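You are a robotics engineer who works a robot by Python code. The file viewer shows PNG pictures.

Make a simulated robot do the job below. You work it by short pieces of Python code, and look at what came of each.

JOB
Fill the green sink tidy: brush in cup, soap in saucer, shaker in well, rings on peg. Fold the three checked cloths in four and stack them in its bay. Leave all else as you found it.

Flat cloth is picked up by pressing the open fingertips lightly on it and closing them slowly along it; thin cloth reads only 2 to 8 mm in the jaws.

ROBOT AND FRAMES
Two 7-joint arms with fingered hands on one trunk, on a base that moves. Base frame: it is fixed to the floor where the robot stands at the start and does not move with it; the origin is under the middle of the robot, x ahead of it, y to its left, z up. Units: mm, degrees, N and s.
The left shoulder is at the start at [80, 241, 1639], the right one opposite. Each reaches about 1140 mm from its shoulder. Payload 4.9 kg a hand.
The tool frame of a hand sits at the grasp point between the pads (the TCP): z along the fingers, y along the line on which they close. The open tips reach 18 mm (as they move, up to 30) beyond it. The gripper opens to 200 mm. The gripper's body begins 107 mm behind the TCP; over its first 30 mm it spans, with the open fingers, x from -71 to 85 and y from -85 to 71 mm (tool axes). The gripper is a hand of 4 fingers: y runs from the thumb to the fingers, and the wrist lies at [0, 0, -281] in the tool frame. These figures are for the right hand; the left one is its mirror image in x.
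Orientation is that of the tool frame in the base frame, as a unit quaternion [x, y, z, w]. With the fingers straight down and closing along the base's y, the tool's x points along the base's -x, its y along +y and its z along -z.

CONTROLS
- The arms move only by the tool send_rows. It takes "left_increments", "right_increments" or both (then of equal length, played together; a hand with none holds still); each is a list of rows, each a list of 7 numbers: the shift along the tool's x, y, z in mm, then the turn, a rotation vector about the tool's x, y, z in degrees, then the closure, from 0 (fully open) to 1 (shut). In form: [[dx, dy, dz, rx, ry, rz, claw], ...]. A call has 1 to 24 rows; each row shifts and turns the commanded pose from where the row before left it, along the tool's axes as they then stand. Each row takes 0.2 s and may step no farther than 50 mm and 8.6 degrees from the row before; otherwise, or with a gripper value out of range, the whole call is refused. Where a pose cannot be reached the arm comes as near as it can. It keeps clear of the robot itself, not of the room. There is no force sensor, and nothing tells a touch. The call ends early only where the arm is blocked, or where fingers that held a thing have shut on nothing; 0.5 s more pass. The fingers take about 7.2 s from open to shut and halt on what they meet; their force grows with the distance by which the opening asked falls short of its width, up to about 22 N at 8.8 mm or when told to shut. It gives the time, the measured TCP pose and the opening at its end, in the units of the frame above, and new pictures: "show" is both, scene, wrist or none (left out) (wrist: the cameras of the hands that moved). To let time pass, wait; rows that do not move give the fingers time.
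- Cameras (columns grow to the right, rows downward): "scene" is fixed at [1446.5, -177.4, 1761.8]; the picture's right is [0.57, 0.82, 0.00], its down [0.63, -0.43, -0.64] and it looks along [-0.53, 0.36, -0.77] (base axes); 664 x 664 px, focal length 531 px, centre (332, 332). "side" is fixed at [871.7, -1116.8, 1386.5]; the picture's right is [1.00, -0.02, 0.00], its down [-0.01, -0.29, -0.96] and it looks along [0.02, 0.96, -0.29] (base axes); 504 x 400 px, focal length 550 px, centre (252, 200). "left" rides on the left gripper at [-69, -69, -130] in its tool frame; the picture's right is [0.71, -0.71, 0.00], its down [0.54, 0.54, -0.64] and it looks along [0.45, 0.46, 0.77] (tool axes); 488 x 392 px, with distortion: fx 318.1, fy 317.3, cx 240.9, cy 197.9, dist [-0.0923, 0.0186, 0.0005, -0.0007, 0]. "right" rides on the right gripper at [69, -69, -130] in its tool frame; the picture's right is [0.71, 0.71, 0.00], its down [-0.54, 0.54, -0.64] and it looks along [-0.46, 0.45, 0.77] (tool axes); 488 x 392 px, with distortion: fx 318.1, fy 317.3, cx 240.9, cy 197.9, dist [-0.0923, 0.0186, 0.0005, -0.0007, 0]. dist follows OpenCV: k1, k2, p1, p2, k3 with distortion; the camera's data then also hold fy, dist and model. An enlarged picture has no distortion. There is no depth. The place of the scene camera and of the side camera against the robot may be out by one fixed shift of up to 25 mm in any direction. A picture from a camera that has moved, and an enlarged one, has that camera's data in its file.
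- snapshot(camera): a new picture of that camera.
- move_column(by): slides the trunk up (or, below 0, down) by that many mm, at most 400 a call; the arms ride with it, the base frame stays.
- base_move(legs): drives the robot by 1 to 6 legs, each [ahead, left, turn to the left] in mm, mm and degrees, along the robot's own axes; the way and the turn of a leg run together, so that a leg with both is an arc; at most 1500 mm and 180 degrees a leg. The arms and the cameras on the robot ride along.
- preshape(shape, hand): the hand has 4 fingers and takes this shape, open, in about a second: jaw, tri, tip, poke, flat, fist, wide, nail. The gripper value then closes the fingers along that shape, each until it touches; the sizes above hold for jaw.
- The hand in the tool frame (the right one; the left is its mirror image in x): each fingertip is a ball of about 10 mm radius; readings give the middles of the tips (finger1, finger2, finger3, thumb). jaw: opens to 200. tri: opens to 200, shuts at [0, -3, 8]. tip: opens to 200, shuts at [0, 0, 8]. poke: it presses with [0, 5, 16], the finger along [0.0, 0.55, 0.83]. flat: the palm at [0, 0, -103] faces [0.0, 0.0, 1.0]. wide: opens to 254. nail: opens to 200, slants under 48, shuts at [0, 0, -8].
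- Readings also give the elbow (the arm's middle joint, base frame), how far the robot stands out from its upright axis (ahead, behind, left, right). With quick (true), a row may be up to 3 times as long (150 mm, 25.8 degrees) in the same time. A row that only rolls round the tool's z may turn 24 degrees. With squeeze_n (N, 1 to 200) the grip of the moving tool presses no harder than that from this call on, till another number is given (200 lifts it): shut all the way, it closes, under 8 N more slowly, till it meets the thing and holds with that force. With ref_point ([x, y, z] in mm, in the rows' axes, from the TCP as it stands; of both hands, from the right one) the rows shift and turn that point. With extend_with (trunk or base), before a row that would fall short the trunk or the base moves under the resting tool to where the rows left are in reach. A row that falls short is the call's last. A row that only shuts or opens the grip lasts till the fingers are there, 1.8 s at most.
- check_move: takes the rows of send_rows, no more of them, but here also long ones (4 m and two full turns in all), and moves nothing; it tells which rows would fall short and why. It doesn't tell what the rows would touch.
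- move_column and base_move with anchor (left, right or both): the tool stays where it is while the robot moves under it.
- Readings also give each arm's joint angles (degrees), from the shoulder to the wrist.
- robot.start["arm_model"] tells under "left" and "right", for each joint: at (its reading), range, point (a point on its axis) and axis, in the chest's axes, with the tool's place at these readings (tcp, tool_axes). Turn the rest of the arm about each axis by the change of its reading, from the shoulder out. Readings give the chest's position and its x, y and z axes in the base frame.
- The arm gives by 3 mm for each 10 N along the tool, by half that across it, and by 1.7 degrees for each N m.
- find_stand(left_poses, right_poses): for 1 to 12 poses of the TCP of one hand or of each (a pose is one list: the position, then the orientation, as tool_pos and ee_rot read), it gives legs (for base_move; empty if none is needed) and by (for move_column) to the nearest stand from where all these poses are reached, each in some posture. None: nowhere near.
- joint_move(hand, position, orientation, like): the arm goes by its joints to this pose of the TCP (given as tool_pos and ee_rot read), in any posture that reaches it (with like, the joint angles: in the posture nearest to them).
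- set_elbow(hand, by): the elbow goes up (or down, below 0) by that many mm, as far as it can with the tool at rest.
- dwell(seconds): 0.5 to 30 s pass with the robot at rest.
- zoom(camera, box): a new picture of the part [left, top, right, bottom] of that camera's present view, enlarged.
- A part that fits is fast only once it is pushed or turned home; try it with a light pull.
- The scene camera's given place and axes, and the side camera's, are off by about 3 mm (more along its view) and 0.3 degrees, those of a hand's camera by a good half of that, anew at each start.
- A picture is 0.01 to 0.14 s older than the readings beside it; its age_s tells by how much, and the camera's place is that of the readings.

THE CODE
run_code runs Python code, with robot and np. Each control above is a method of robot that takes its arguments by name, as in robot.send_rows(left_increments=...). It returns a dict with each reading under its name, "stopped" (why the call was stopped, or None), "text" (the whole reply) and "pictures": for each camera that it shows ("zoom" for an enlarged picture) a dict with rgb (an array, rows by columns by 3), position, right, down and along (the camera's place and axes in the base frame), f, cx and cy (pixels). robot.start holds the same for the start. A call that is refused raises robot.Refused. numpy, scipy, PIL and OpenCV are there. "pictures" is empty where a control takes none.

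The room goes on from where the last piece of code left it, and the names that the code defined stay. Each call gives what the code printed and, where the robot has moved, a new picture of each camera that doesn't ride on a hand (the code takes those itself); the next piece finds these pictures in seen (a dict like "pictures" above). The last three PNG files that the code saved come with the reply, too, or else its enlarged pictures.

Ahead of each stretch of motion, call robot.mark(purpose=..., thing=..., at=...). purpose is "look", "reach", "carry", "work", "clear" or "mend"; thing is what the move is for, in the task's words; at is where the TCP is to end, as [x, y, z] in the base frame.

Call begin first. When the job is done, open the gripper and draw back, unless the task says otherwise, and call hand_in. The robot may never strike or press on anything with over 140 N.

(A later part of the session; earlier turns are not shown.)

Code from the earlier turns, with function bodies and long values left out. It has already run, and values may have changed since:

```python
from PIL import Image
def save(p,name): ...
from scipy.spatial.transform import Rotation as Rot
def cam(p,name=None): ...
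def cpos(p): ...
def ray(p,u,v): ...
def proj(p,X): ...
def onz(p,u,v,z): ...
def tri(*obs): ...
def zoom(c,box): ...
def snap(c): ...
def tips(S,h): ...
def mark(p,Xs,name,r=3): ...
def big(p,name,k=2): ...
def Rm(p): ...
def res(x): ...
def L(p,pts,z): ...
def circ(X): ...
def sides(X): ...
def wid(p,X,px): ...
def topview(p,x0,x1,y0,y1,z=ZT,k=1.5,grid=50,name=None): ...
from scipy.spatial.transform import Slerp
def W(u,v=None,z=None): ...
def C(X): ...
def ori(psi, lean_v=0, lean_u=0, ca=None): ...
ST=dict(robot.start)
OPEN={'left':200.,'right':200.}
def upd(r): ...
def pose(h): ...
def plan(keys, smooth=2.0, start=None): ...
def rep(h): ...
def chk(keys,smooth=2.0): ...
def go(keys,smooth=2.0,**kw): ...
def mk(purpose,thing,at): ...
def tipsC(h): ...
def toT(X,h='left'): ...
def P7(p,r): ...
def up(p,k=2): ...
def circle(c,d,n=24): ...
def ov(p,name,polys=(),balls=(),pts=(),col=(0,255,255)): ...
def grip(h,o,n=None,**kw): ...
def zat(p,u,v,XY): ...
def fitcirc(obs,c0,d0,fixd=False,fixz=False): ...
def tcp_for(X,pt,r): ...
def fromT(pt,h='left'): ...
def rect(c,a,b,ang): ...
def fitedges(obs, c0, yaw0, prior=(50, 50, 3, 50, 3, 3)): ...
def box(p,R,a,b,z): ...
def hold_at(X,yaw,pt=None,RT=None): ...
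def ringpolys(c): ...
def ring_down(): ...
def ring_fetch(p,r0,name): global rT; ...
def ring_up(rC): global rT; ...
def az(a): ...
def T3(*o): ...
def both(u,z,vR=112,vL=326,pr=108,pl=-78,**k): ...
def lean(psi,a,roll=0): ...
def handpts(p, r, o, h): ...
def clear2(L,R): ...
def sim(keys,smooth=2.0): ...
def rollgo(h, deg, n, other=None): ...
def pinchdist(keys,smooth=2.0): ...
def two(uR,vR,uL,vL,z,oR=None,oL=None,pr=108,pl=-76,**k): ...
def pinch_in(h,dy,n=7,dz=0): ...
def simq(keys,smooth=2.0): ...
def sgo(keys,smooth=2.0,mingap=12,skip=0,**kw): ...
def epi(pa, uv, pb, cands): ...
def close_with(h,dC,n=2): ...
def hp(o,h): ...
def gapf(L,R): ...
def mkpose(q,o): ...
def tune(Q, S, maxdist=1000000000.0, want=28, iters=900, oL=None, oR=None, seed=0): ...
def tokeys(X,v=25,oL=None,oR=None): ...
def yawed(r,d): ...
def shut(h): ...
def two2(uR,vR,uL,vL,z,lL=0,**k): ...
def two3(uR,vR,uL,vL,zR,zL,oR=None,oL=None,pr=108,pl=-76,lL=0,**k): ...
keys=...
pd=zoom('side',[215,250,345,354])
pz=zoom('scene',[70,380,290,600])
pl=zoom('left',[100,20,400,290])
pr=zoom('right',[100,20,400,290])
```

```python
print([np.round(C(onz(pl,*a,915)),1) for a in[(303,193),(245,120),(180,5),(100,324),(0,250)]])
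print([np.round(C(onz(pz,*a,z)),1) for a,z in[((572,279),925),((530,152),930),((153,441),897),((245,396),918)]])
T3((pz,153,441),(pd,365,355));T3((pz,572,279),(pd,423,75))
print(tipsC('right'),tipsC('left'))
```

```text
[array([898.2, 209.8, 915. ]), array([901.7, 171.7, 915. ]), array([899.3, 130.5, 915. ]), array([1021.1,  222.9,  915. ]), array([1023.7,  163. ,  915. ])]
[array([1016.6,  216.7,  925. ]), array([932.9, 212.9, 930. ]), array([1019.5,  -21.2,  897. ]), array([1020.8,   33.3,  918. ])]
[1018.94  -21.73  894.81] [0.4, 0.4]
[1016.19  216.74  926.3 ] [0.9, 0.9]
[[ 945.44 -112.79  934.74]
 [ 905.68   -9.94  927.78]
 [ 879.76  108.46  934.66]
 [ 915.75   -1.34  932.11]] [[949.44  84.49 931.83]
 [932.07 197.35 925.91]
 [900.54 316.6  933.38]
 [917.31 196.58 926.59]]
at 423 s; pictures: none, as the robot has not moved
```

```python
mk('clear','red cloth',W(880,190,960))
sgo([two3(908,-3.5,919,198,940.5,937,pl=-78,pr=106,v=8)],smooth=1.0)
sgo([two3(896,-7,905,195,940.5,937,30,30,pl=-78,pr=106,n=7),two3(896,-7,905,195,940.5,937,30,30,pl=-78,pr=106,n=1),two3(868,-15,876,192,960,957,30,30,pl=-78,pr=106,v=15)],smooth=1.0)
keys=[{'right':(W(870,-50,1015),ori(65,10),44),'left':(W(830,290,1030),ori(-55),30),'v':30},
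      {'right':(W(955,-60,985),ori(0,50),62),'left':(W(790,480,1080),ori(-20),30),'v':32}]
chk(keys)
mk('reach','red cloth',W(955,-60,985))
sgo(keys)
pd=zoom('side',[215,250,345,354]); save(pd,'s2.png')
pz=zoom('scene',[70,380,290,600]); save(pz,'s3.png')
pr=snap('right');save(up(pr,2),'s1.png')
```

```text
gap [37, 36] lowest [919. 922.]
rows 2 t 423.6
left tcp [918.89 198.28 937.3 ] zaxis [0.1 0.1] psi -78.1 w 0.0 elbow [ 523.42   75.03 1267.  ] q [-64.5, 76.3, 94.3, 85.1, -76.5, -84.5, -11.7]
right tcp [907.2   -3.83 941.  ] zaxis [-0.1  0.1] psi 105.5 w 0.0 elbow [ 654.55 -314.3  1325.  ] q [45.0, 84.8, -104.5, 99.0, 82.2, -76.7, -137.9]
gap [35, 26, 25, 25, 24, 24, 24, 24, 24, 26, 28, 29] lowest [919. 923.]
rows 12 t 426.4
left tcp [876.32 192.57 957.3 ] zaxis [-0.1 -0.4] psi -78.1 w 30.8 elbow [ 486.92   52.82 1272.  ] q [-70.1, 76.9, 94.1, 93.7, -76.1, -87.0, -14.5]
right tcp [868.01 -15.99 958.7 ] zaxis [ 0.1 -0.2] psi 105.9 w 30.8 elbow [ 634.   -341.55 1335.  ] q [49.4, 86.0, -104.1, 107.1, 81.5, -78.0, -134.8]
rows 17
every row is in reach
left fingertips at the last pose, as now bent (base frame): [[1006.0, 175.0, 1093.0], [901.0, 279.0, 1072.0], [770.0, 340.0, 1090.0], [873.0, 239.0, 1072.0]]
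right fingertips at the last pose, as now bent (base frame): [[765.0, -277.0, 993.0], [913.0, -284.0, 998.0], [1046.0, -351.0, 993.0], [905.0, -314.0, 961.0]]
gap [32, 26, 15, 4, 19, 56, 96, 138, 182, 227, 274, 315, 341, 370, 400, 423, 432] lowest [943. 935.]
Traceback (most recent call last):
  File "code167", line 8, in <module>
    sgo(keys)
    ~~~^^^^^^
  File "code133", line 10, in sgo
    if o[skip:,0].min()<mingap: raise RuntimeError('hands too close, not moved')
                                ^^^^^^^^^^^^^^^^^^^^^^^^^^^^^^^^^^^^^^^^^^^^^^^^
RuntimeError: hands too close, not moved
at 426 s; pictures: scene, side
```

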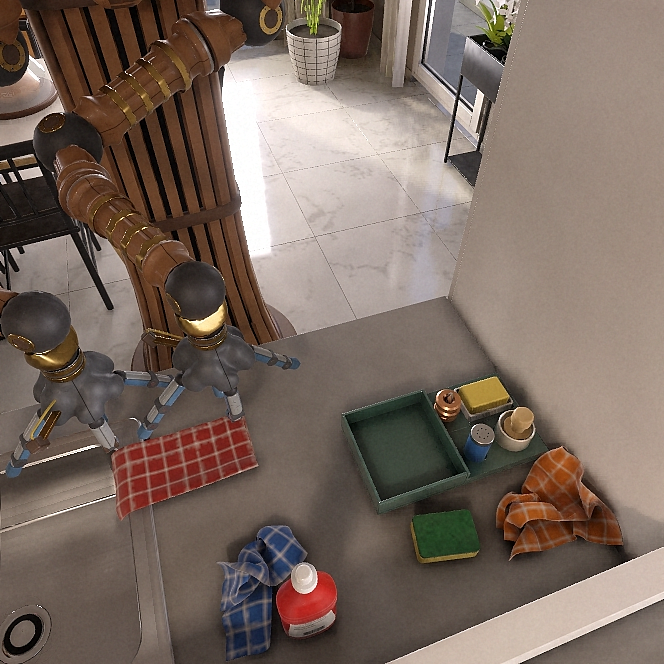

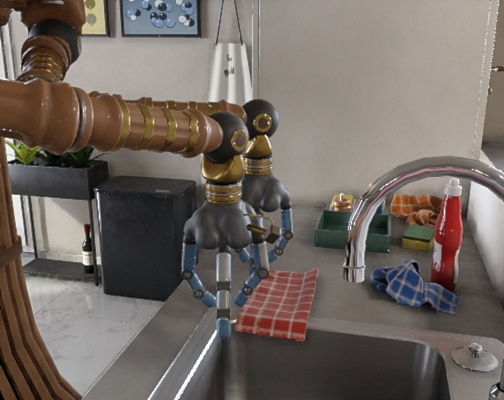

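```python
pd=zoom('side',[225,260,335,348]); save(pd,'s2.png')
pz=zoom('scene',[95,385,275,565]); save(pz,'s3.png')
pr=zoom('right',[0,0,300,240]);save(pr,'s1.png')
sd=snap('side');sc_=snap('scene')
o,d=ray(sd,354,282)
for t in(850,900,950,1000): print(C(o+d/np.linalg.norm(d)*t))
def P7(p,r): return [*map(float,p),*map(float,r.as_quat())]
for lv,lu,P in[(30,0,(1052,392,1165)),(45,0,(1052,530,1040)),(45,8,(1052,530,1040)),(25,0,(1052,412,975)),(25,8,(1052,412,975)),(10,8,(1052,412,965))]:
    r=robot.find_stand(right_poses=[P7(W(*P),ori(0,lv,lu))]);print(lv,lu,P,r['text'][:150].replace('\n',' '))
```

```text
[1089.54  -76.09 1039.54]
[1087.68  -30.65 1018.75]
[1085.81   14.78  997.96]
[1083.95   60.22  977.17]
30 0 (1052, 392, 1165) legs: [[0.0, 0.0, 30.0]] by: 0.0
45 0 (1052, 530, 1040) legs: [[75.0, 0.0, 0.0], [0.0, 0.0, 30.0]] by: 0.0
45 8 (1052, 530, 1040) legs: [[0.0, 0.0, 30.0]] by: 0.0
25 0 (1052, 412, 975) legs: [[0.0, 0.0, 30.0]] by: -100.0
25 8 (1052, 412, 975) legs: [[0.0, 0.0, 30.0]] by: 0.0
10 8 (1052, 412, 965) legs: [[0.0, 0.0, 30.0]] by: -100.0
at 426 s; pictures: scene, side, s2.png, s3.png, s1.png
```

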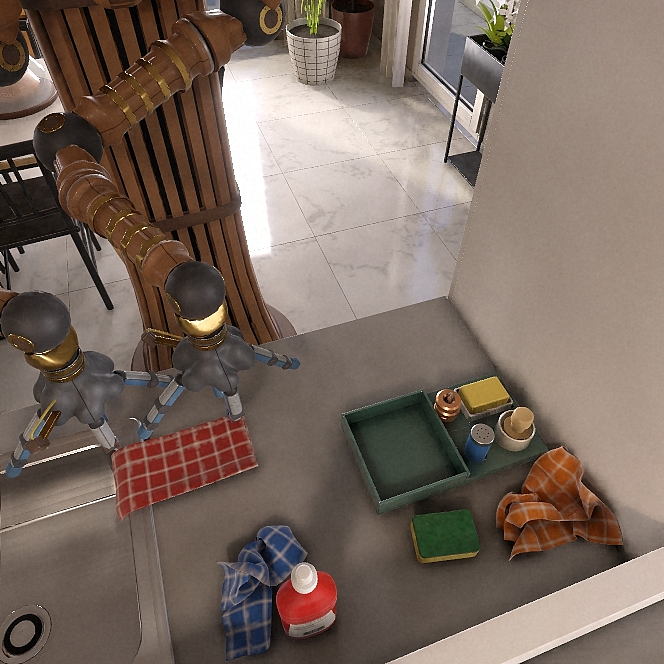

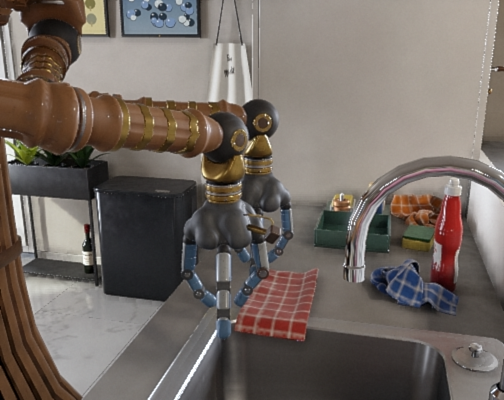

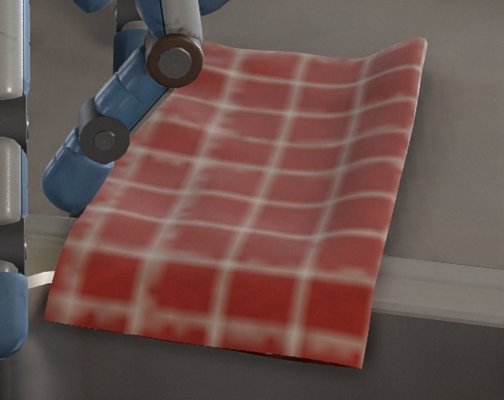

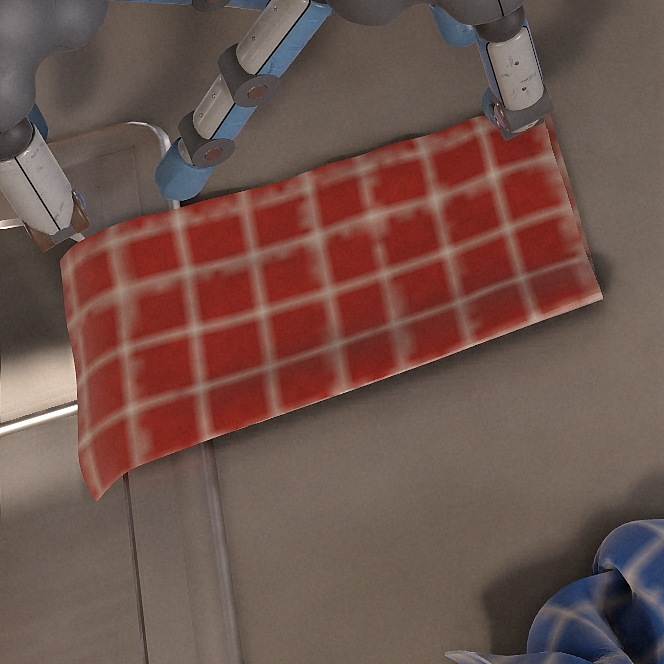

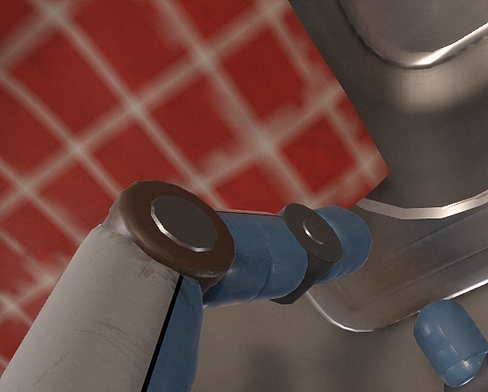

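```python
def chkpath(h,L):
    p,r=pose(h);rows=[]
    for P,R_ in L:
        ang=np.degrees((r.inv()*R_).magnitude());n=int(max(1,np.ceil(ang/45),np.ceil(np.linalg.norm(P-p)/150)))
        sl=Slerp([0,1],Rot.concatenate([r,R_]));p0=p.copy()
        for i in range(1,n+1):
            q=p0+(P-p0)*i/n;s=sl(i/n)
            rows.append([*map(float,r.inv().apply(q-p)),*map(float,np.degrees((r.inv()*s).as_rotvec())),1-OPEN[h]/200]);p,r=q,s
    t=robot.check_move(**{h+'_increments':rows})['text'];print(len(rows),t.split('\n'+h+' fingertips')[0][:700])
for lu in(0,8):
    chkpath('right',[(W(955,-60,1050),ori(0,50)),(W(980,100,1170),ori(0,40,lu)),(W(1052,392,1165),ori(0,35,lu)),(W(1052,530,1040),ori(0,45,lu)),(W(1052,470,1020),ori(0,35,lu)),(W(1052,412,975),ori(0,22,lu))])
c0=T3((pd,45,320),(pr,388,177));c1=T3((pd,362,369),(pz,97,501))
print(C(onz(pz,602,299,926)),C(onz(pz,547,117,915)),C(onz(pz,130,470,915)),C(onz(pz,183,208,918)))
for q in[(330,75),(290,0)]: epi(pr,q,pd,[(45,320),(200,346),(362,369)])
```

```text
12 right hand would fall short: row 6, 7, 8, 9, 10, 11, 12 (row 6: the arm would meet the other arm; short by 40.0 mm and 1.0 degrees; the last pose is in reach with the trunk moved by -150.0 mm; with extend_with the robot looks for a place from which the rows are in reach)
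12 right hand would fall short: row 6, 7, 8, 9, 10, 11, 12 (row 6: the arm would meet the other arm; short by 40.0 mm and 1.0 degrees; the last pose is in reach with the trunk moved by -50.0 mm; with extend_with the robot looks for a place from which the rows are in reach)
[886.44 -22.81 899.21] [0.9, 0.9]
[1009.95  -20.06  894.56] [0.2, 0.2]
[1004.96  217.39  926.  ] [894.68 215.59 915.  ] [1010.1     0.15  915.  ] [888.32  37.82 918.  ]
0.4 [927.99 -23.03 897.6 ] [146.55 337.03]
0.3 [953.32 -24.07 897.44] [211.17 347.59]
at 426 s; pictures: scene, side
```

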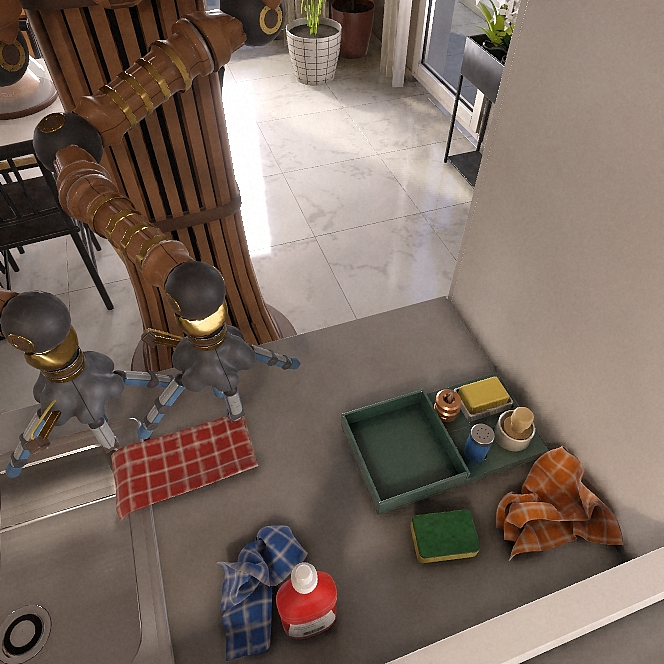

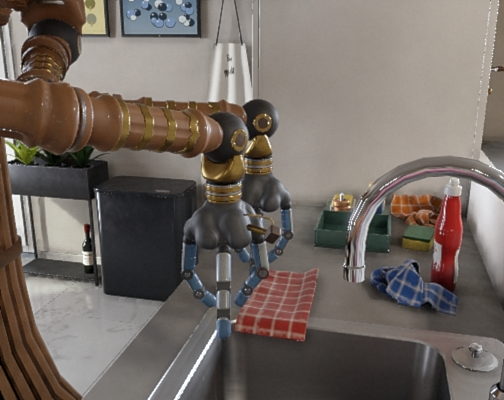

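```python
keys=[{'right':(W(865,-50,990),ori(102),36),'left':(W(850,270,1000),ori(-76),30),'v':30},
      {'right':(W(900,-65,1020),ori(50,18),50),'left':(W(790,440,1060),ori(-45),30),'v':35},
      {'right':(W(948,-55,975),ori(0,52),62),'left':(W(720,560,1090),ori(-15),30),'v':32}]
sgo(keys)
for lu in(0,8):
    chkpath('right',[(W(955,-20,1050),ori(0,50)),(W(980,100,1170),ori(0,40,lu)),(W(1052,392,1165),ori(0,35,lu)),(W(1052,530,1040),ori(0,45,lu)),(W(1052,470,1020),ori(0,35,lu)),(W(1052,412,975),ori(0,22,lu))])
pd=zoom('side',[205,250,355,370]); save(pd,'s2.png')
pz=zoom('scene',[40,380,280,620]); save(pz,'s3.png')
pr=snap('right');save(up(pr,2),'s1.png')
print(tipsC('right'))
```

```text
gap [34, 35, 36, 36, 45, 67, 100, 139, 183, 230, 278, 322, 363, 400, 424, 448, 473, 500, 521, 529] lowest [943. 922.]
rows 20 t 431.4
left tcp [ 719.08  559.16 1089.7 ] zaxis [0.2 0. ] psi -14.8 w 30.8 elbow [ 633.6   158.38 1333.  ] q [-46.4, 84.3, 87.7, 129.1, -86.7, -95.5, -9.1]
right tcp [948.12 -54.15 974.5 ] zaxis [-0.  51.8] psi 0.1 w 63.6 elbow [ 547.47 -374.05 1201.  ] q [61.4, 67.0, -90.3, 78.4, 118.5, -71.5, -81.3]
10 every row is in reach
10 every row is in reach
[[ 803.33  -65.05  983.06]
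 [ 947.49  -22.8  1001.23]
 [1093.93  -65.28  981.62]
 [ 948.55  -72.95  938.01]]
at 431 s; pictures: scene, side, s2.png, s3.png, s1.png
```

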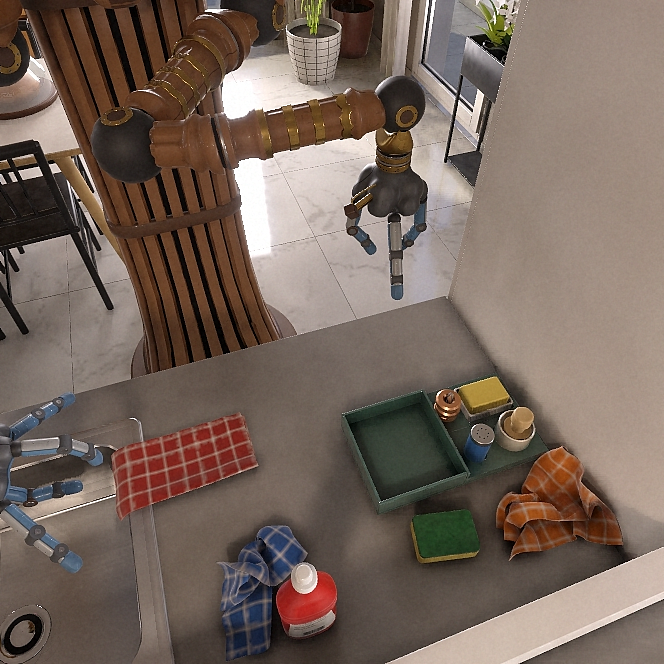

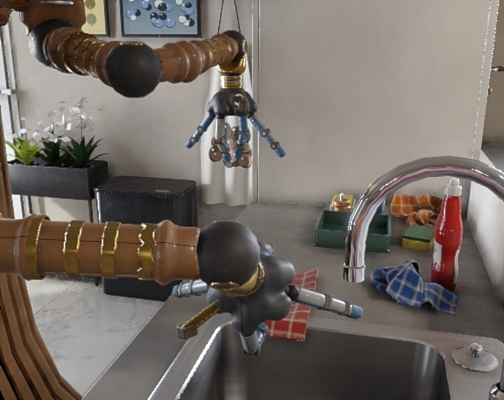

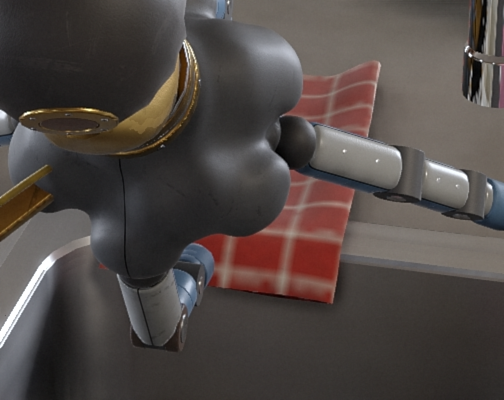

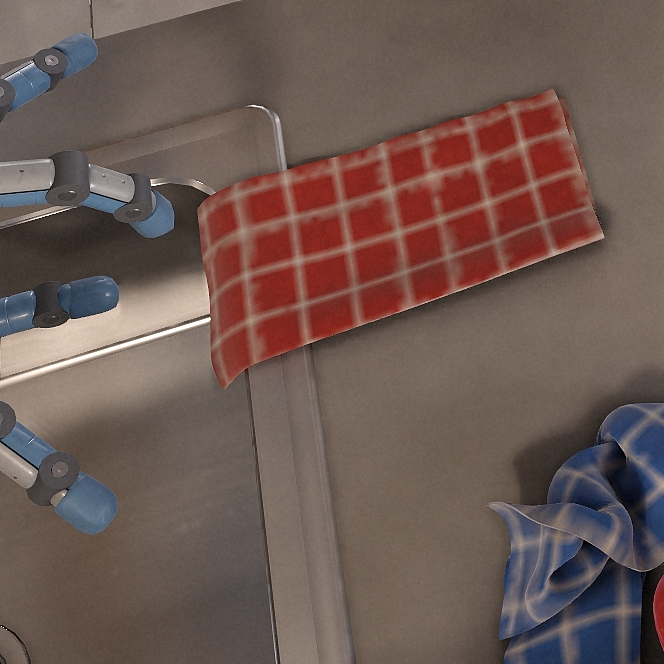

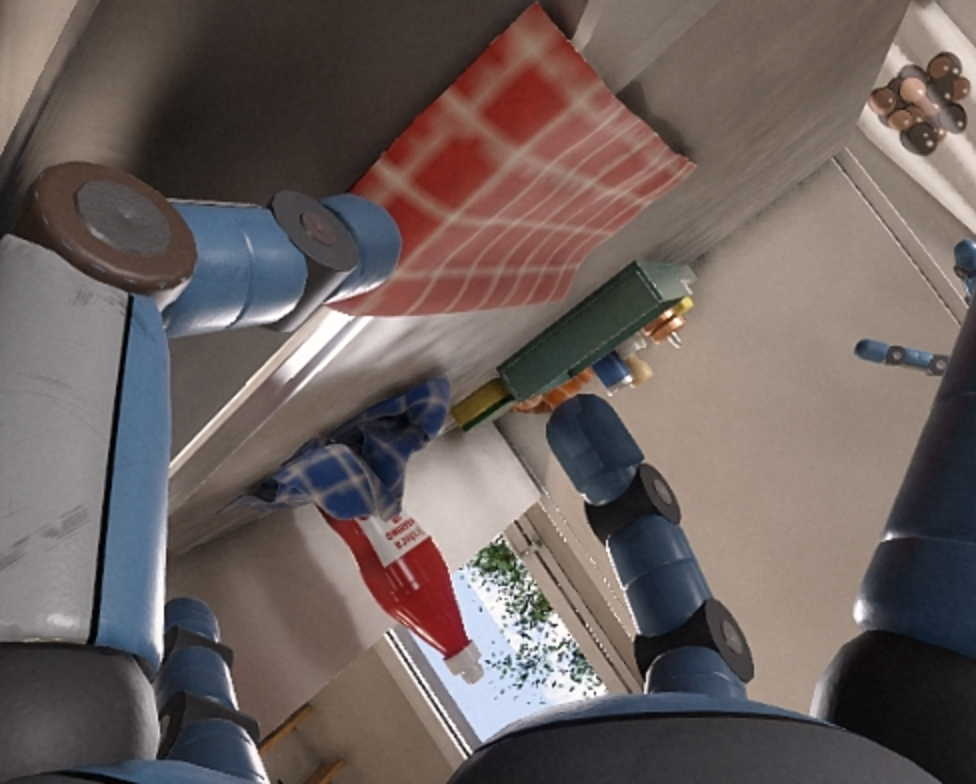

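```python
rS=ori(0,52)
def at_thumb(u,v,z,o,r=rS): return (W(u,v,z)-r.apply([0,-(o/2+9.5),7.7]),r,o)
keys=[{'right':at_thumb(948,-48,888,62),'v':22},{'right':at_thumb(948,-18,883,62),'v':12}]
mk('reach','red cloth',at_thumb(948,-9,925,36)[0])
sgo(keys,smooth=1.5)
print(tipsC('right'))
pr=zoom('right',[100,20,400,290]);save(pr,'s1.png')
keys=[{'right':at_thumb(948,-18,905,52),'v':10},{'right':at_thumb(948,-16.5,922,42),'v':10},{'right':at_thumb(948,-9,925.5,36),'v':7}]
sgo(keys,smooth=1.0)
print(tipsC('right'))
pr=zoom('right',[100,20,400,290]);save(pr,'s2.png')
pz=zoom('scene',[60,400,220,560]); save(pz,'s3.png')
```

```text
gap [526, 524, 522, 517, 507, 498, 494] lowest [1072.  867.]
rows 7 t 433.1
right tcp [948.02   1.1  919.7 ] zaxis [-0.3 52. ] psi 0.0 w 63.6 elbow [ 560.83 -346.66 1172.  ] q [57.8, 63.1, -92.7, 77.3, 115.9, -66.4, -81.4]
[[ 803.29  -10.34  928.69]
 [ 947.36   32.34  946.56]
 [1093.88   -9.54  926.29]
 [ 948.39  -17.55  883.13]]
gap [495, 496, 495, 495, 492, 490] lowest [1072.  872.]
rows 6 t 434.9
right tcp [947.97   1.3  952.9 ] zaxis [-0.3 52. ] psi 0.0 w 37.1 elbow [ 560.26 -356.13 1187.  ] q [58.5, 65.2, -91.8, 80.2, 116.4, -67.0, -78.5]
[[ 806.02   -6.56  959.47]
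 [ 947.73   18.84  966.6 ]
 [1088.3    -4.62  956.82]
 [ 947.84   -9.42  929.42]]
at 435 s; pictures: scene, side, s1.png, s2.png, s3.png
```

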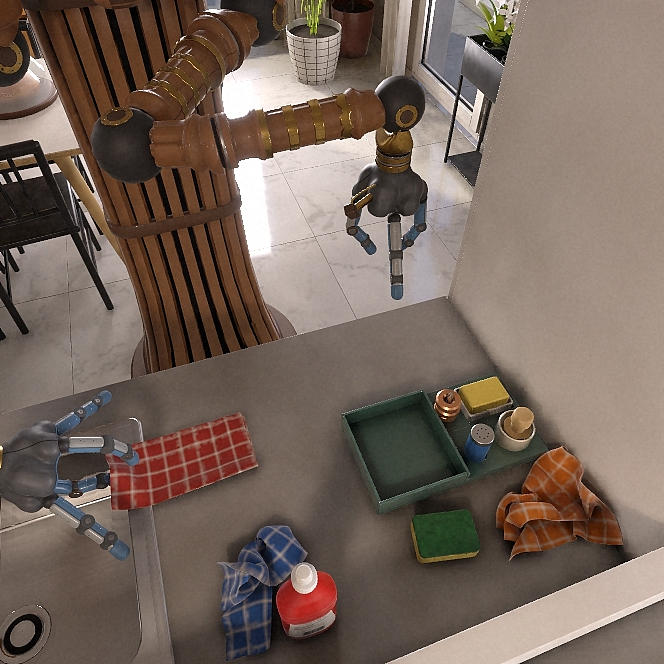

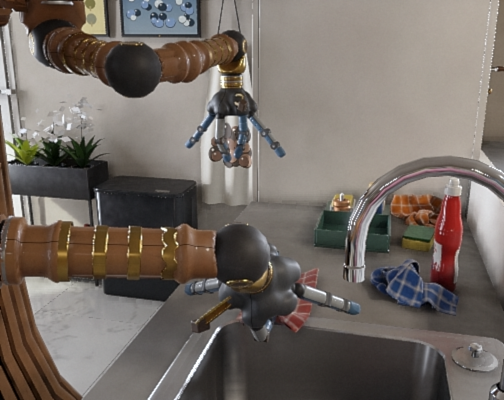

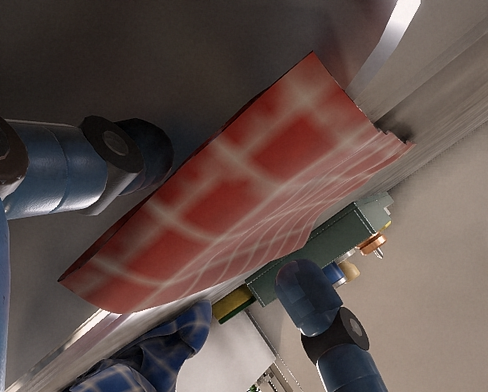

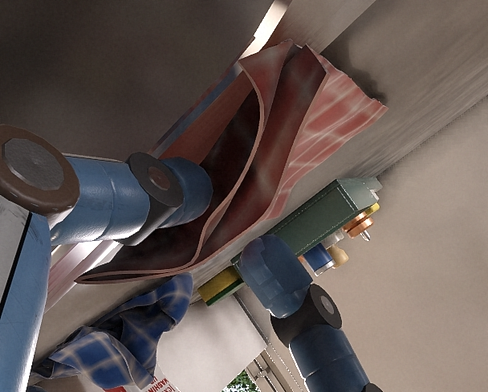

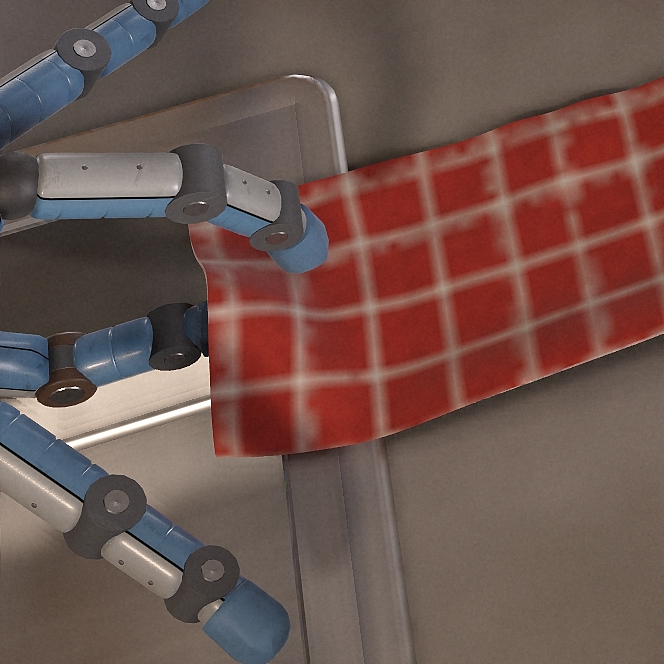

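```python
def pinch_in(h,dy,n=7,dz=0):
    rows=[[0,dy/n,dz/n,0,0,0,1.0] for i in range(n)]+[[0,0,0,0,0,0,1.0]]*2
    r=upd(robot.send_rows(**{h+'_increments':rows}));OPEN[h]=0
    for i in range(3):
        if abs(ST[h+'_fingertips'][0][0])<140: break
        r=upd(robot.dwell(seconds=0.5))
    print('pinch',r['stopped'],ST['clock'],ST[h+'_grip_width'],ST[h+'_fingertips']);rep(h);return r
pinch_in('right',-19,7,-2)
print(tipsC('right'))
pr=zoom('right',[100,20,400,290]);save(pr,'s1.png')
mk('carry','red cloth',W(950,30,1020))
sgo([{'right':(W(948,-2,960),rS,None),'v':12},{'right':(W(950,35,1020),ori(0,45),None),'v':20}])
pr=zoom('right',[60,0,400,290]);save(pr,'s2.png')
pz=zoom('scene',[70,360,280,570]); save(pz,'s3.png')
```

```text
pinch None 437.6 0.0 [[129.3, 0.3, 0.0], [-0.3, 7.8, 11.4], [-129.7, 0.2, -1.7], [0.1, -11.7, 11.3]]
right tcp [947.72 -11.71 938.7 ] zaxis [-0.3 52. ] psi 0.0 w 0.0 elbow [ 556.85 -354.97 1179.  ] q [58.9, 64.1, -91.6, 78.3, 116.1, -68.0, -80.6]
[[ 818.43  -12.08  939.31]
 [ 947.96    2.08  937.83]
 [1077.43  -12.37  939.53]
 [ 947.57  -10.    922.52]]
gap [512, 506, 497, 484, 469, 454, 443, 440] lowest [1072.  900.]
rows 8 t 439.9
right tcp [ 950.73   34.65 1020.7 ] zaxis [ 0.5 45.2] psi -0.4 w 0.0 elbow [ 586.34 -364.57 1248.  ] q [56.3, 73.6, -91.9, 89.0, 113.2, -63.9, -64.7]
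at 440 s; pictures: scene, side, s1.png, s2.png, s3.png
```

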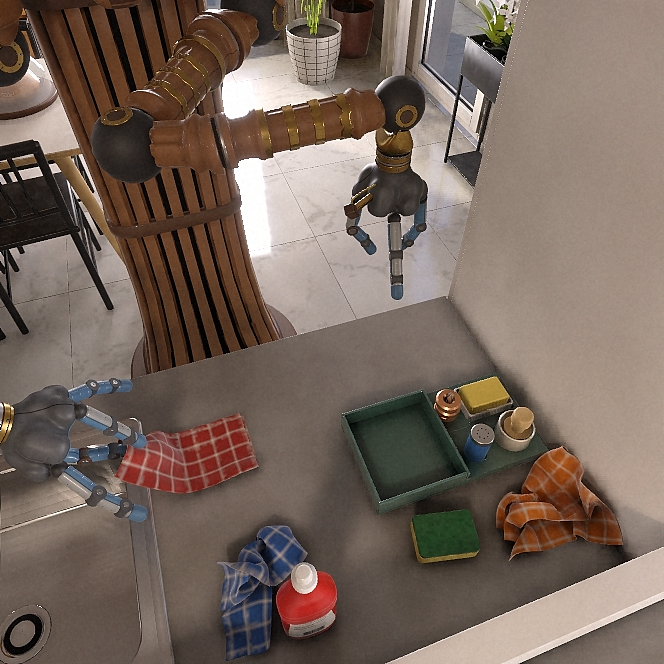

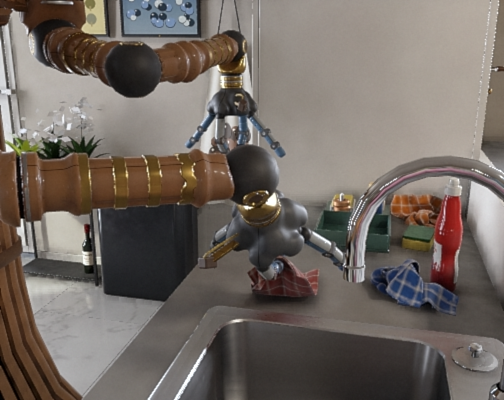

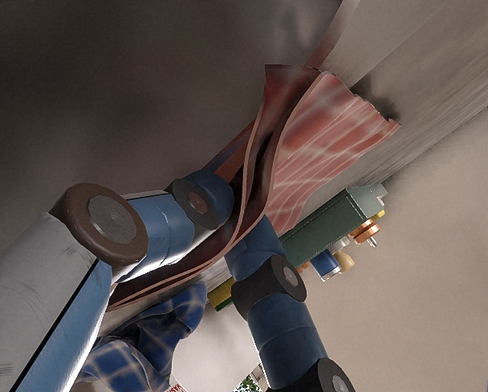

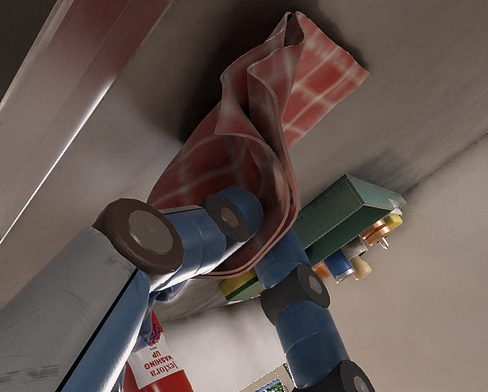

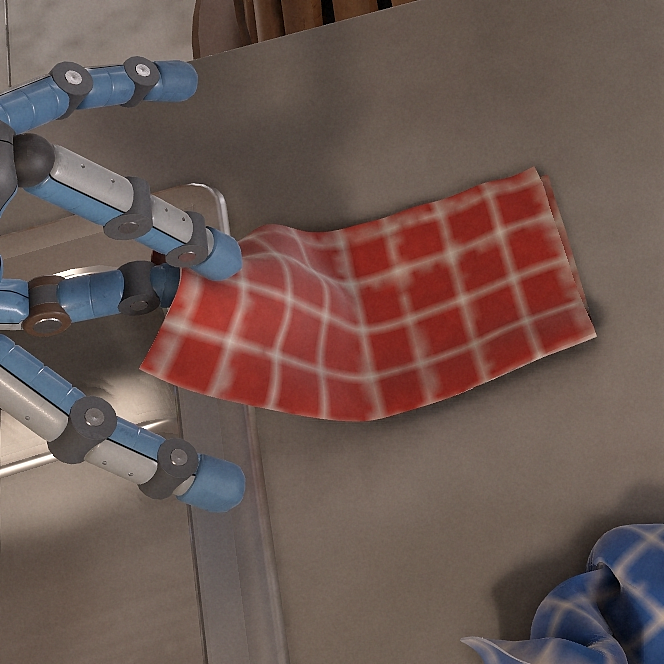

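```python
keys=[{'right':(W(955,120,1105),ori(0,30),None),'v':25},{'right':(W(985,215,1175),ori(0,20),None),'v':25},{'right':(W(1035,330,1195),ori(0,20),None),'v':25}]
chk(keys)
mk('carry','red cloth',W(1035,330,1195))
sgo(keys)
robot.dwell(seconds=0.7)
pd=zoom('side',[250,120,410,280]); save(pd,'s2.png')
pz=zoom('scene',[200,330,440,570]); save(pz,'s3.png')
pr=zoom('right',[60,0,400,290]);save(pr,'s1.png')
```

```text
rows 17
every row is in reach
right fingertips at the last pose, as now bent (base frame): [[972.0, 84.0, 1188.0], [1087.0, 63.0, 1185.0], [1197.0, 24.0, 1188.0], [1082.0, 44.0, 1179.0]]
gap [434, 417, 395, 374, 353, 334, 317, 302, 282, 263, 245, 228, 213, 199, 187, 179, 177] lowest [1072.  994.]
rows 17 t 446.8
right tcp [1033.44  330.64 1194.1 ] zaxis [ 0.1 20. ] psi 0.2 w 0.0 elbow [ 746.27  -65.07 1439.  ] q [10.4, 98.3, -92.3, 61.2, 110.4, -76.1, -38.7]
at 449 s; pictures: scene, side, s2.png, s3.png, s1.png
```

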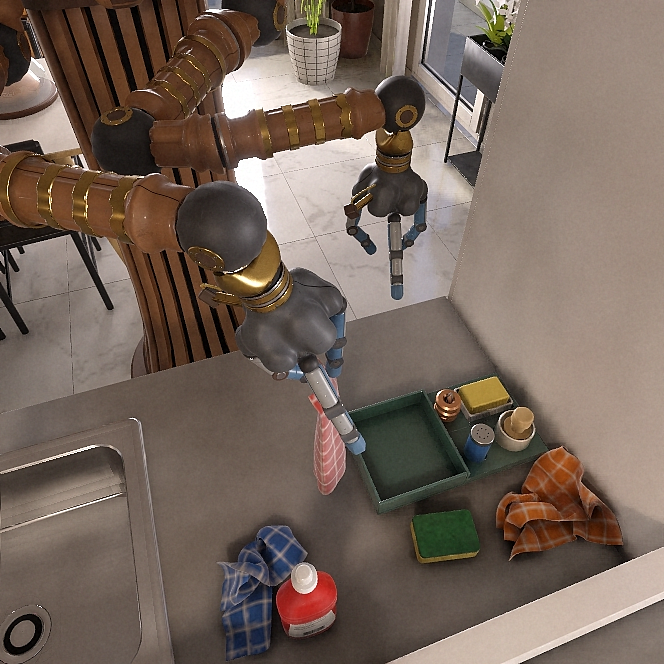

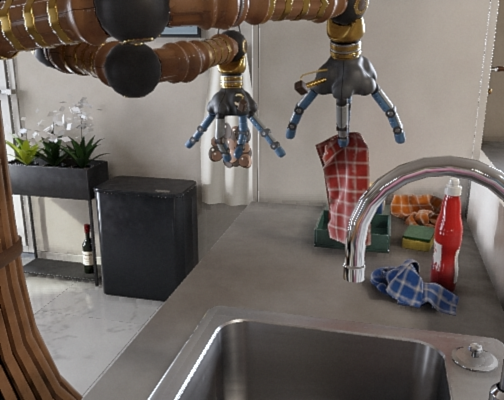

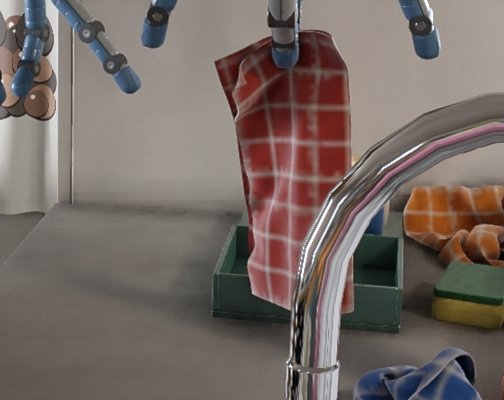

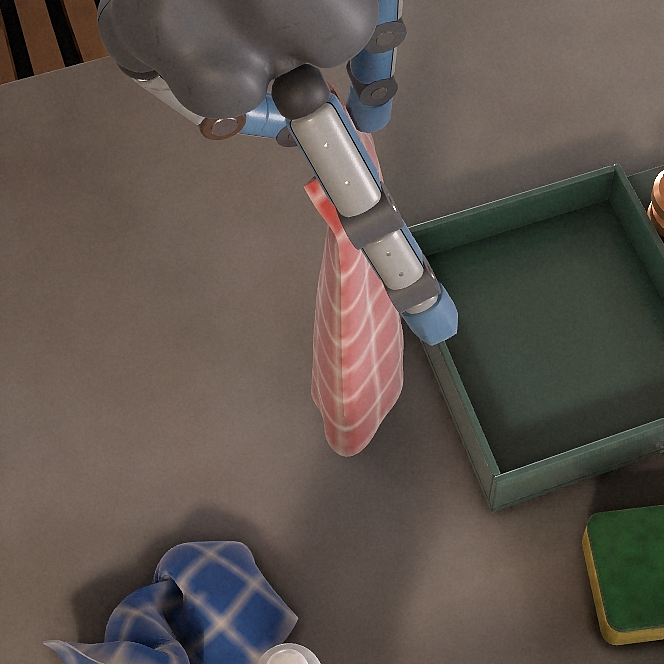

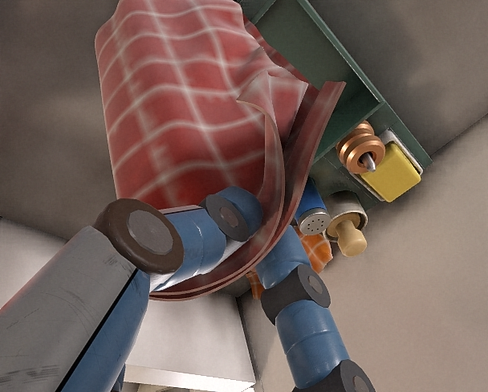

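```python
f1=T3((pd,352,314),(pz,345,457))
epi(pd,(250,293),pr,[(115,0),(240,0),(245,35),(270,65)])
print([np.round(C(onz(pd,*a,z)),1) for a,z in[((250,293),965),((290,310),962)]])
pd2=zoom('side',[305,185,385,249]); save(pd2,'s2.png')
pr2=snap('right');save(up(pr2,2),'s1.png')
print(tipsC('right'))
```

```text
[1103.25  304.54  955.76] [0.0, 0.0]
0.1 [1007.65  369.04  942.95] [240.17   1.21]
[array([1013.3,  309.4,  965. ]), array([1050.9,  284.1,  962. ])]
[[ 918.15  332.23 1188.78]
 [1033.73  341.87 1186.05]
 [1149.75  333.35 1189.07]
 [1033.4   323.51 1179.48]]
at 452 s; pictures: s2.png, s1.png
```

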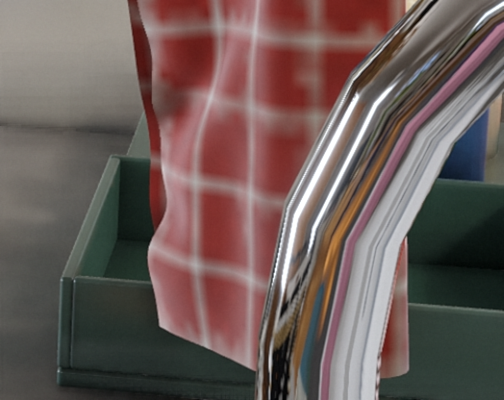

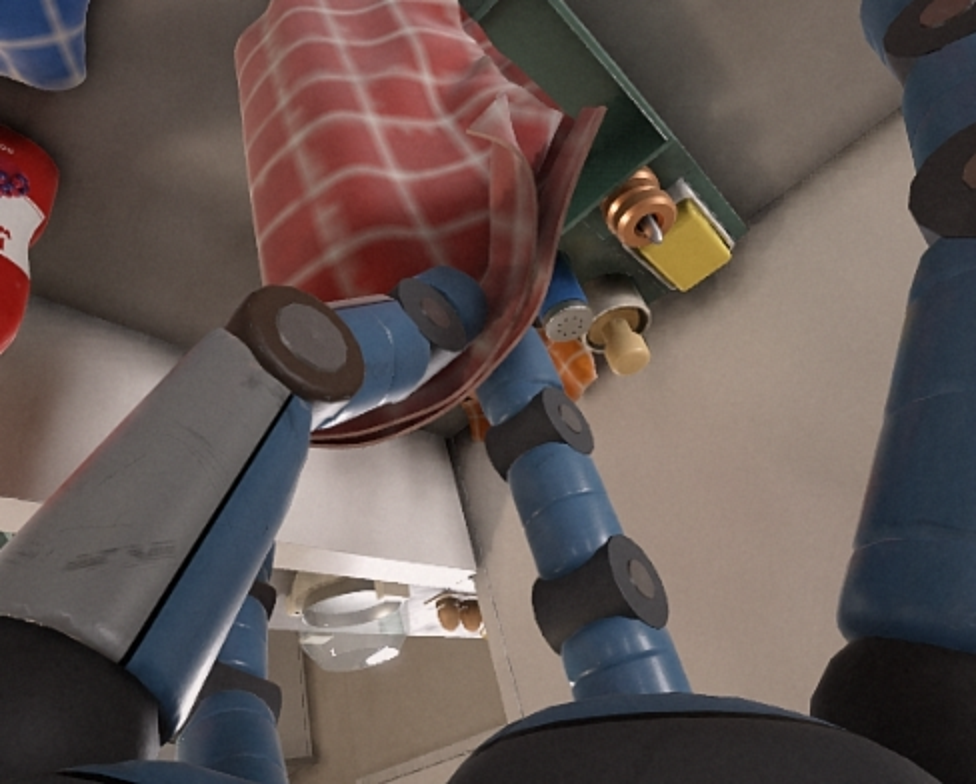

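```python
keys=[{'right':(W(1046,405,1192),ori(0,20,3),None),'v':22},{'right':(W(1048,424,1160),ori(0,20,4),None),'v':15},{'right':(W(1049,445,1120),ori(0,22,5),None),'v':18},
      {'right':(W(1050,508,1058),ori(0,30,6),None),'v':20},{'right':(W(1050,528,1036),ori(0,34,6),None),'v':18}]
chk(keys)
mk('work','red cloth',W(1050,528,1036))
sgo(keys)
pd=zoom('side',[290,170,410,266]); save(pd,'s2.png')
pz=zoom('scene',[320,370,490,540]); save(pz,'s3.png')
pr=snap('right');save(up(pr,2),'s1.png')
```

```text
rows 17
right hand would fall short: row 15, 16, 17 (row 15: the arm would meet the other arm; short by 6.0 mm and 1.0 degrees; the last pose is in reach with the trunk moved by -150.0 mm; with extend_with the robot looks for a place from which the rows are in reach)
right fingertips at the last pose, as now bent (base frame): [[1042.0, 274.0, 1019.0], [1154.0, 251.0, 1029.0], [1263.0, 208.0, 1041.0], [1151.0, 234.0, 1019.0]]
gap [173, 165, 157, 141, 127, 116, 105, 95, 86, 78, 72, 68, 69, 73, 78, 82, 84] lowest [1072. 1009.]
rows 17 t 457.8
right tcp [1049.92  511.78 1053.1 ] zaxis [ 5.7 30.9] psi 2.0 w 0.0 elbow [ 736.25   68.9  1334.  ] q [-7.0, 84.7, -92.2, 43.5, 104.0, -57.0, -43.1]
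at 459 s; pictures: scene, side, s2.png, s3.png, s1.png
```

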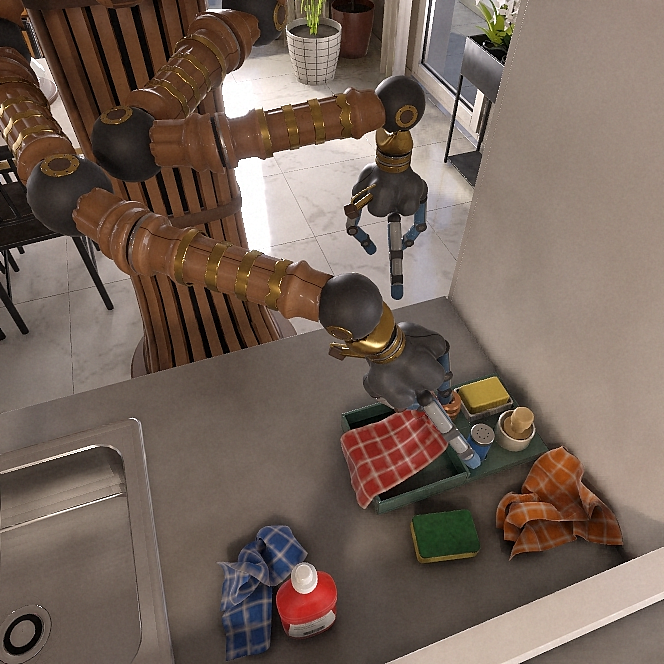

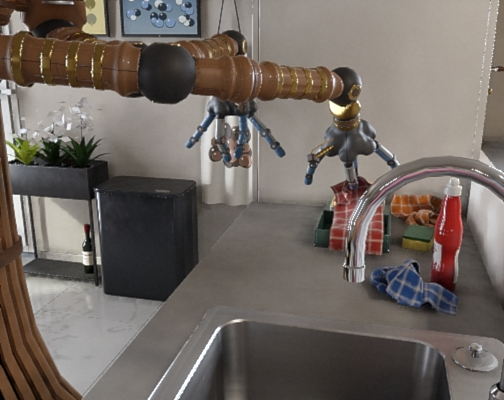

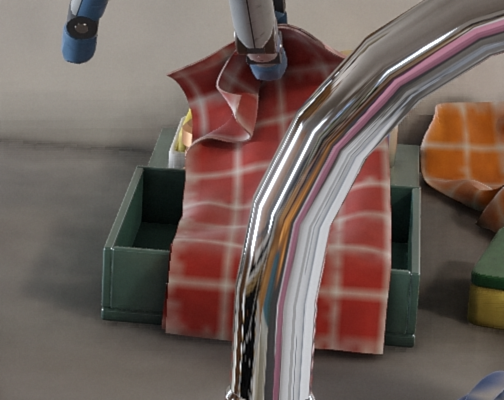

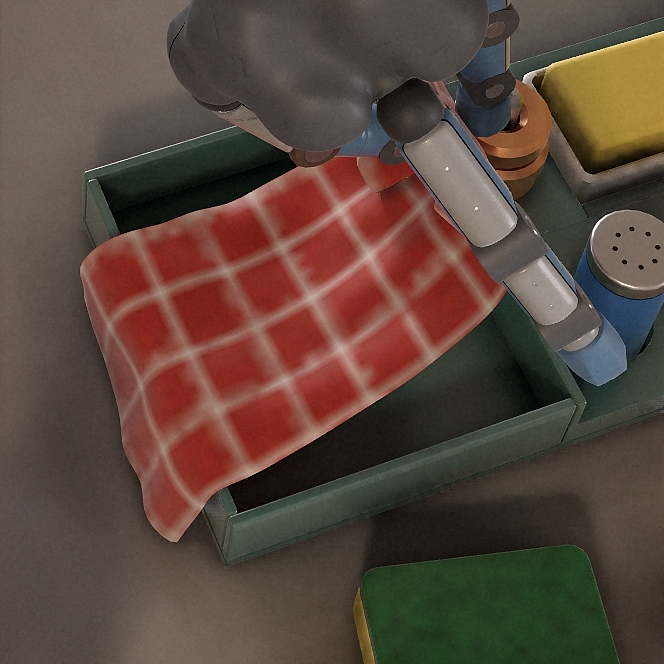

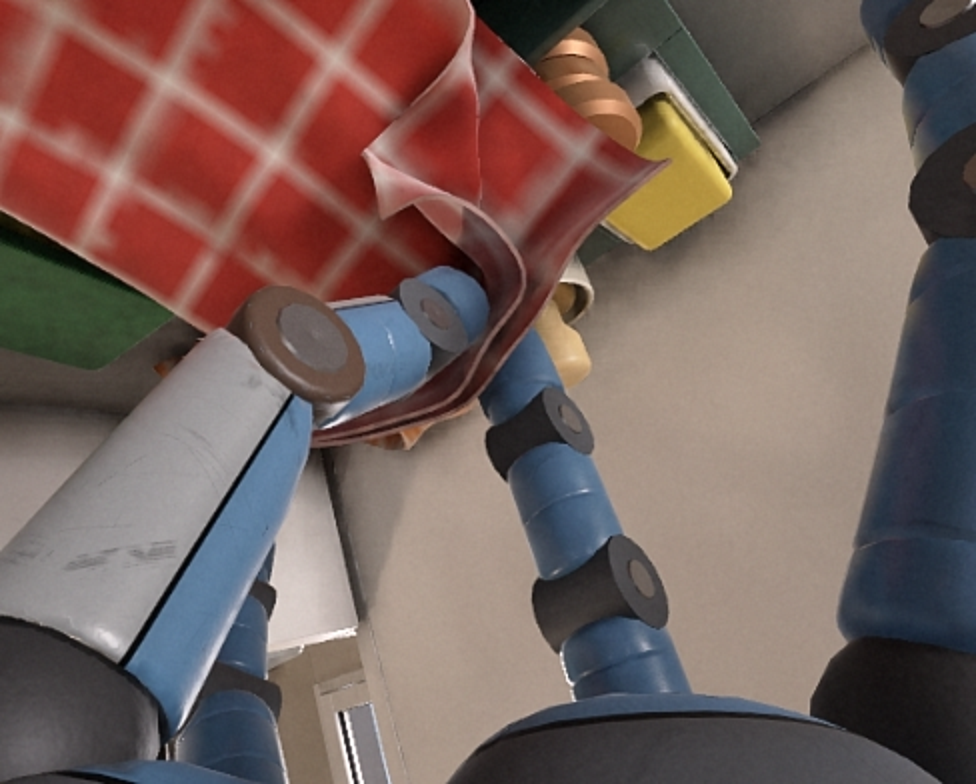

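```python
keys=[{'right':(W(1046,470,1140),ori(0,20,6),None),'left':(W(660,600,1100),ori(-15),None),'v':25},{'right':(W(1044,432,1203),ori(0,10,6),None),'left':(W(600,640,1110),ori(-15),None),'v':22}]
chk(keys)
mk('mend','red cloth',W(1044,432,1203))
sgo(keys)
robot.dwell(seconds=1.0)
pd=zoom('side',[270,120,430,280]); save(pd,'s2.png')
pz=zoom('scene',[290,350,490,550]); save(pz,'s3.png')
pr=snap('right');save(up(pr,2),'s1.png')
```

```text
rows 10
every row is in reach
left fingertips at the last pose, as now bent (base frame): [[872.0, 390.0, 1123.0], [758.0, 485.0, 1103.0], [622.0, 534.0, 1121.0], [733.0, 442.0, 1103.0]]
right fingertips at the last pose, as now bent (base frame): [[1010.0, 180.0, 1184.0], [1124.0, 157.0, 1192.0], [1233.0, 117.0, 1208.0], [1119.0, 138.0, 1189.0]]
gap [78, 81, 92, 109, 130, 154, 181, 209, 230, 238] lowest [1072. 1031.]
rows 10 t 464.5
left tcp [ 600.01  639.59 1111.  ] zaxis [-0.2 -0.1] psi -14.8 w 30.8 elbow [ 687.29  240.06 1345.  ] q [-33.9, 85.9, 84.9, 140.3, -91.5, -96.6, -33.1]
right tcp [1044.    432.24 1201.6 ] zaxis [5.7 9.8] psi 0.5 w 0.0 elbow [ 727.21   87.19 1448.  ] q [-9.5, 100.3, -97.4, 40.9, 103.5, -81.7, -38.1]
at 467 s; pictures: scene, side, s2.png, s3.png, s1.png
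```

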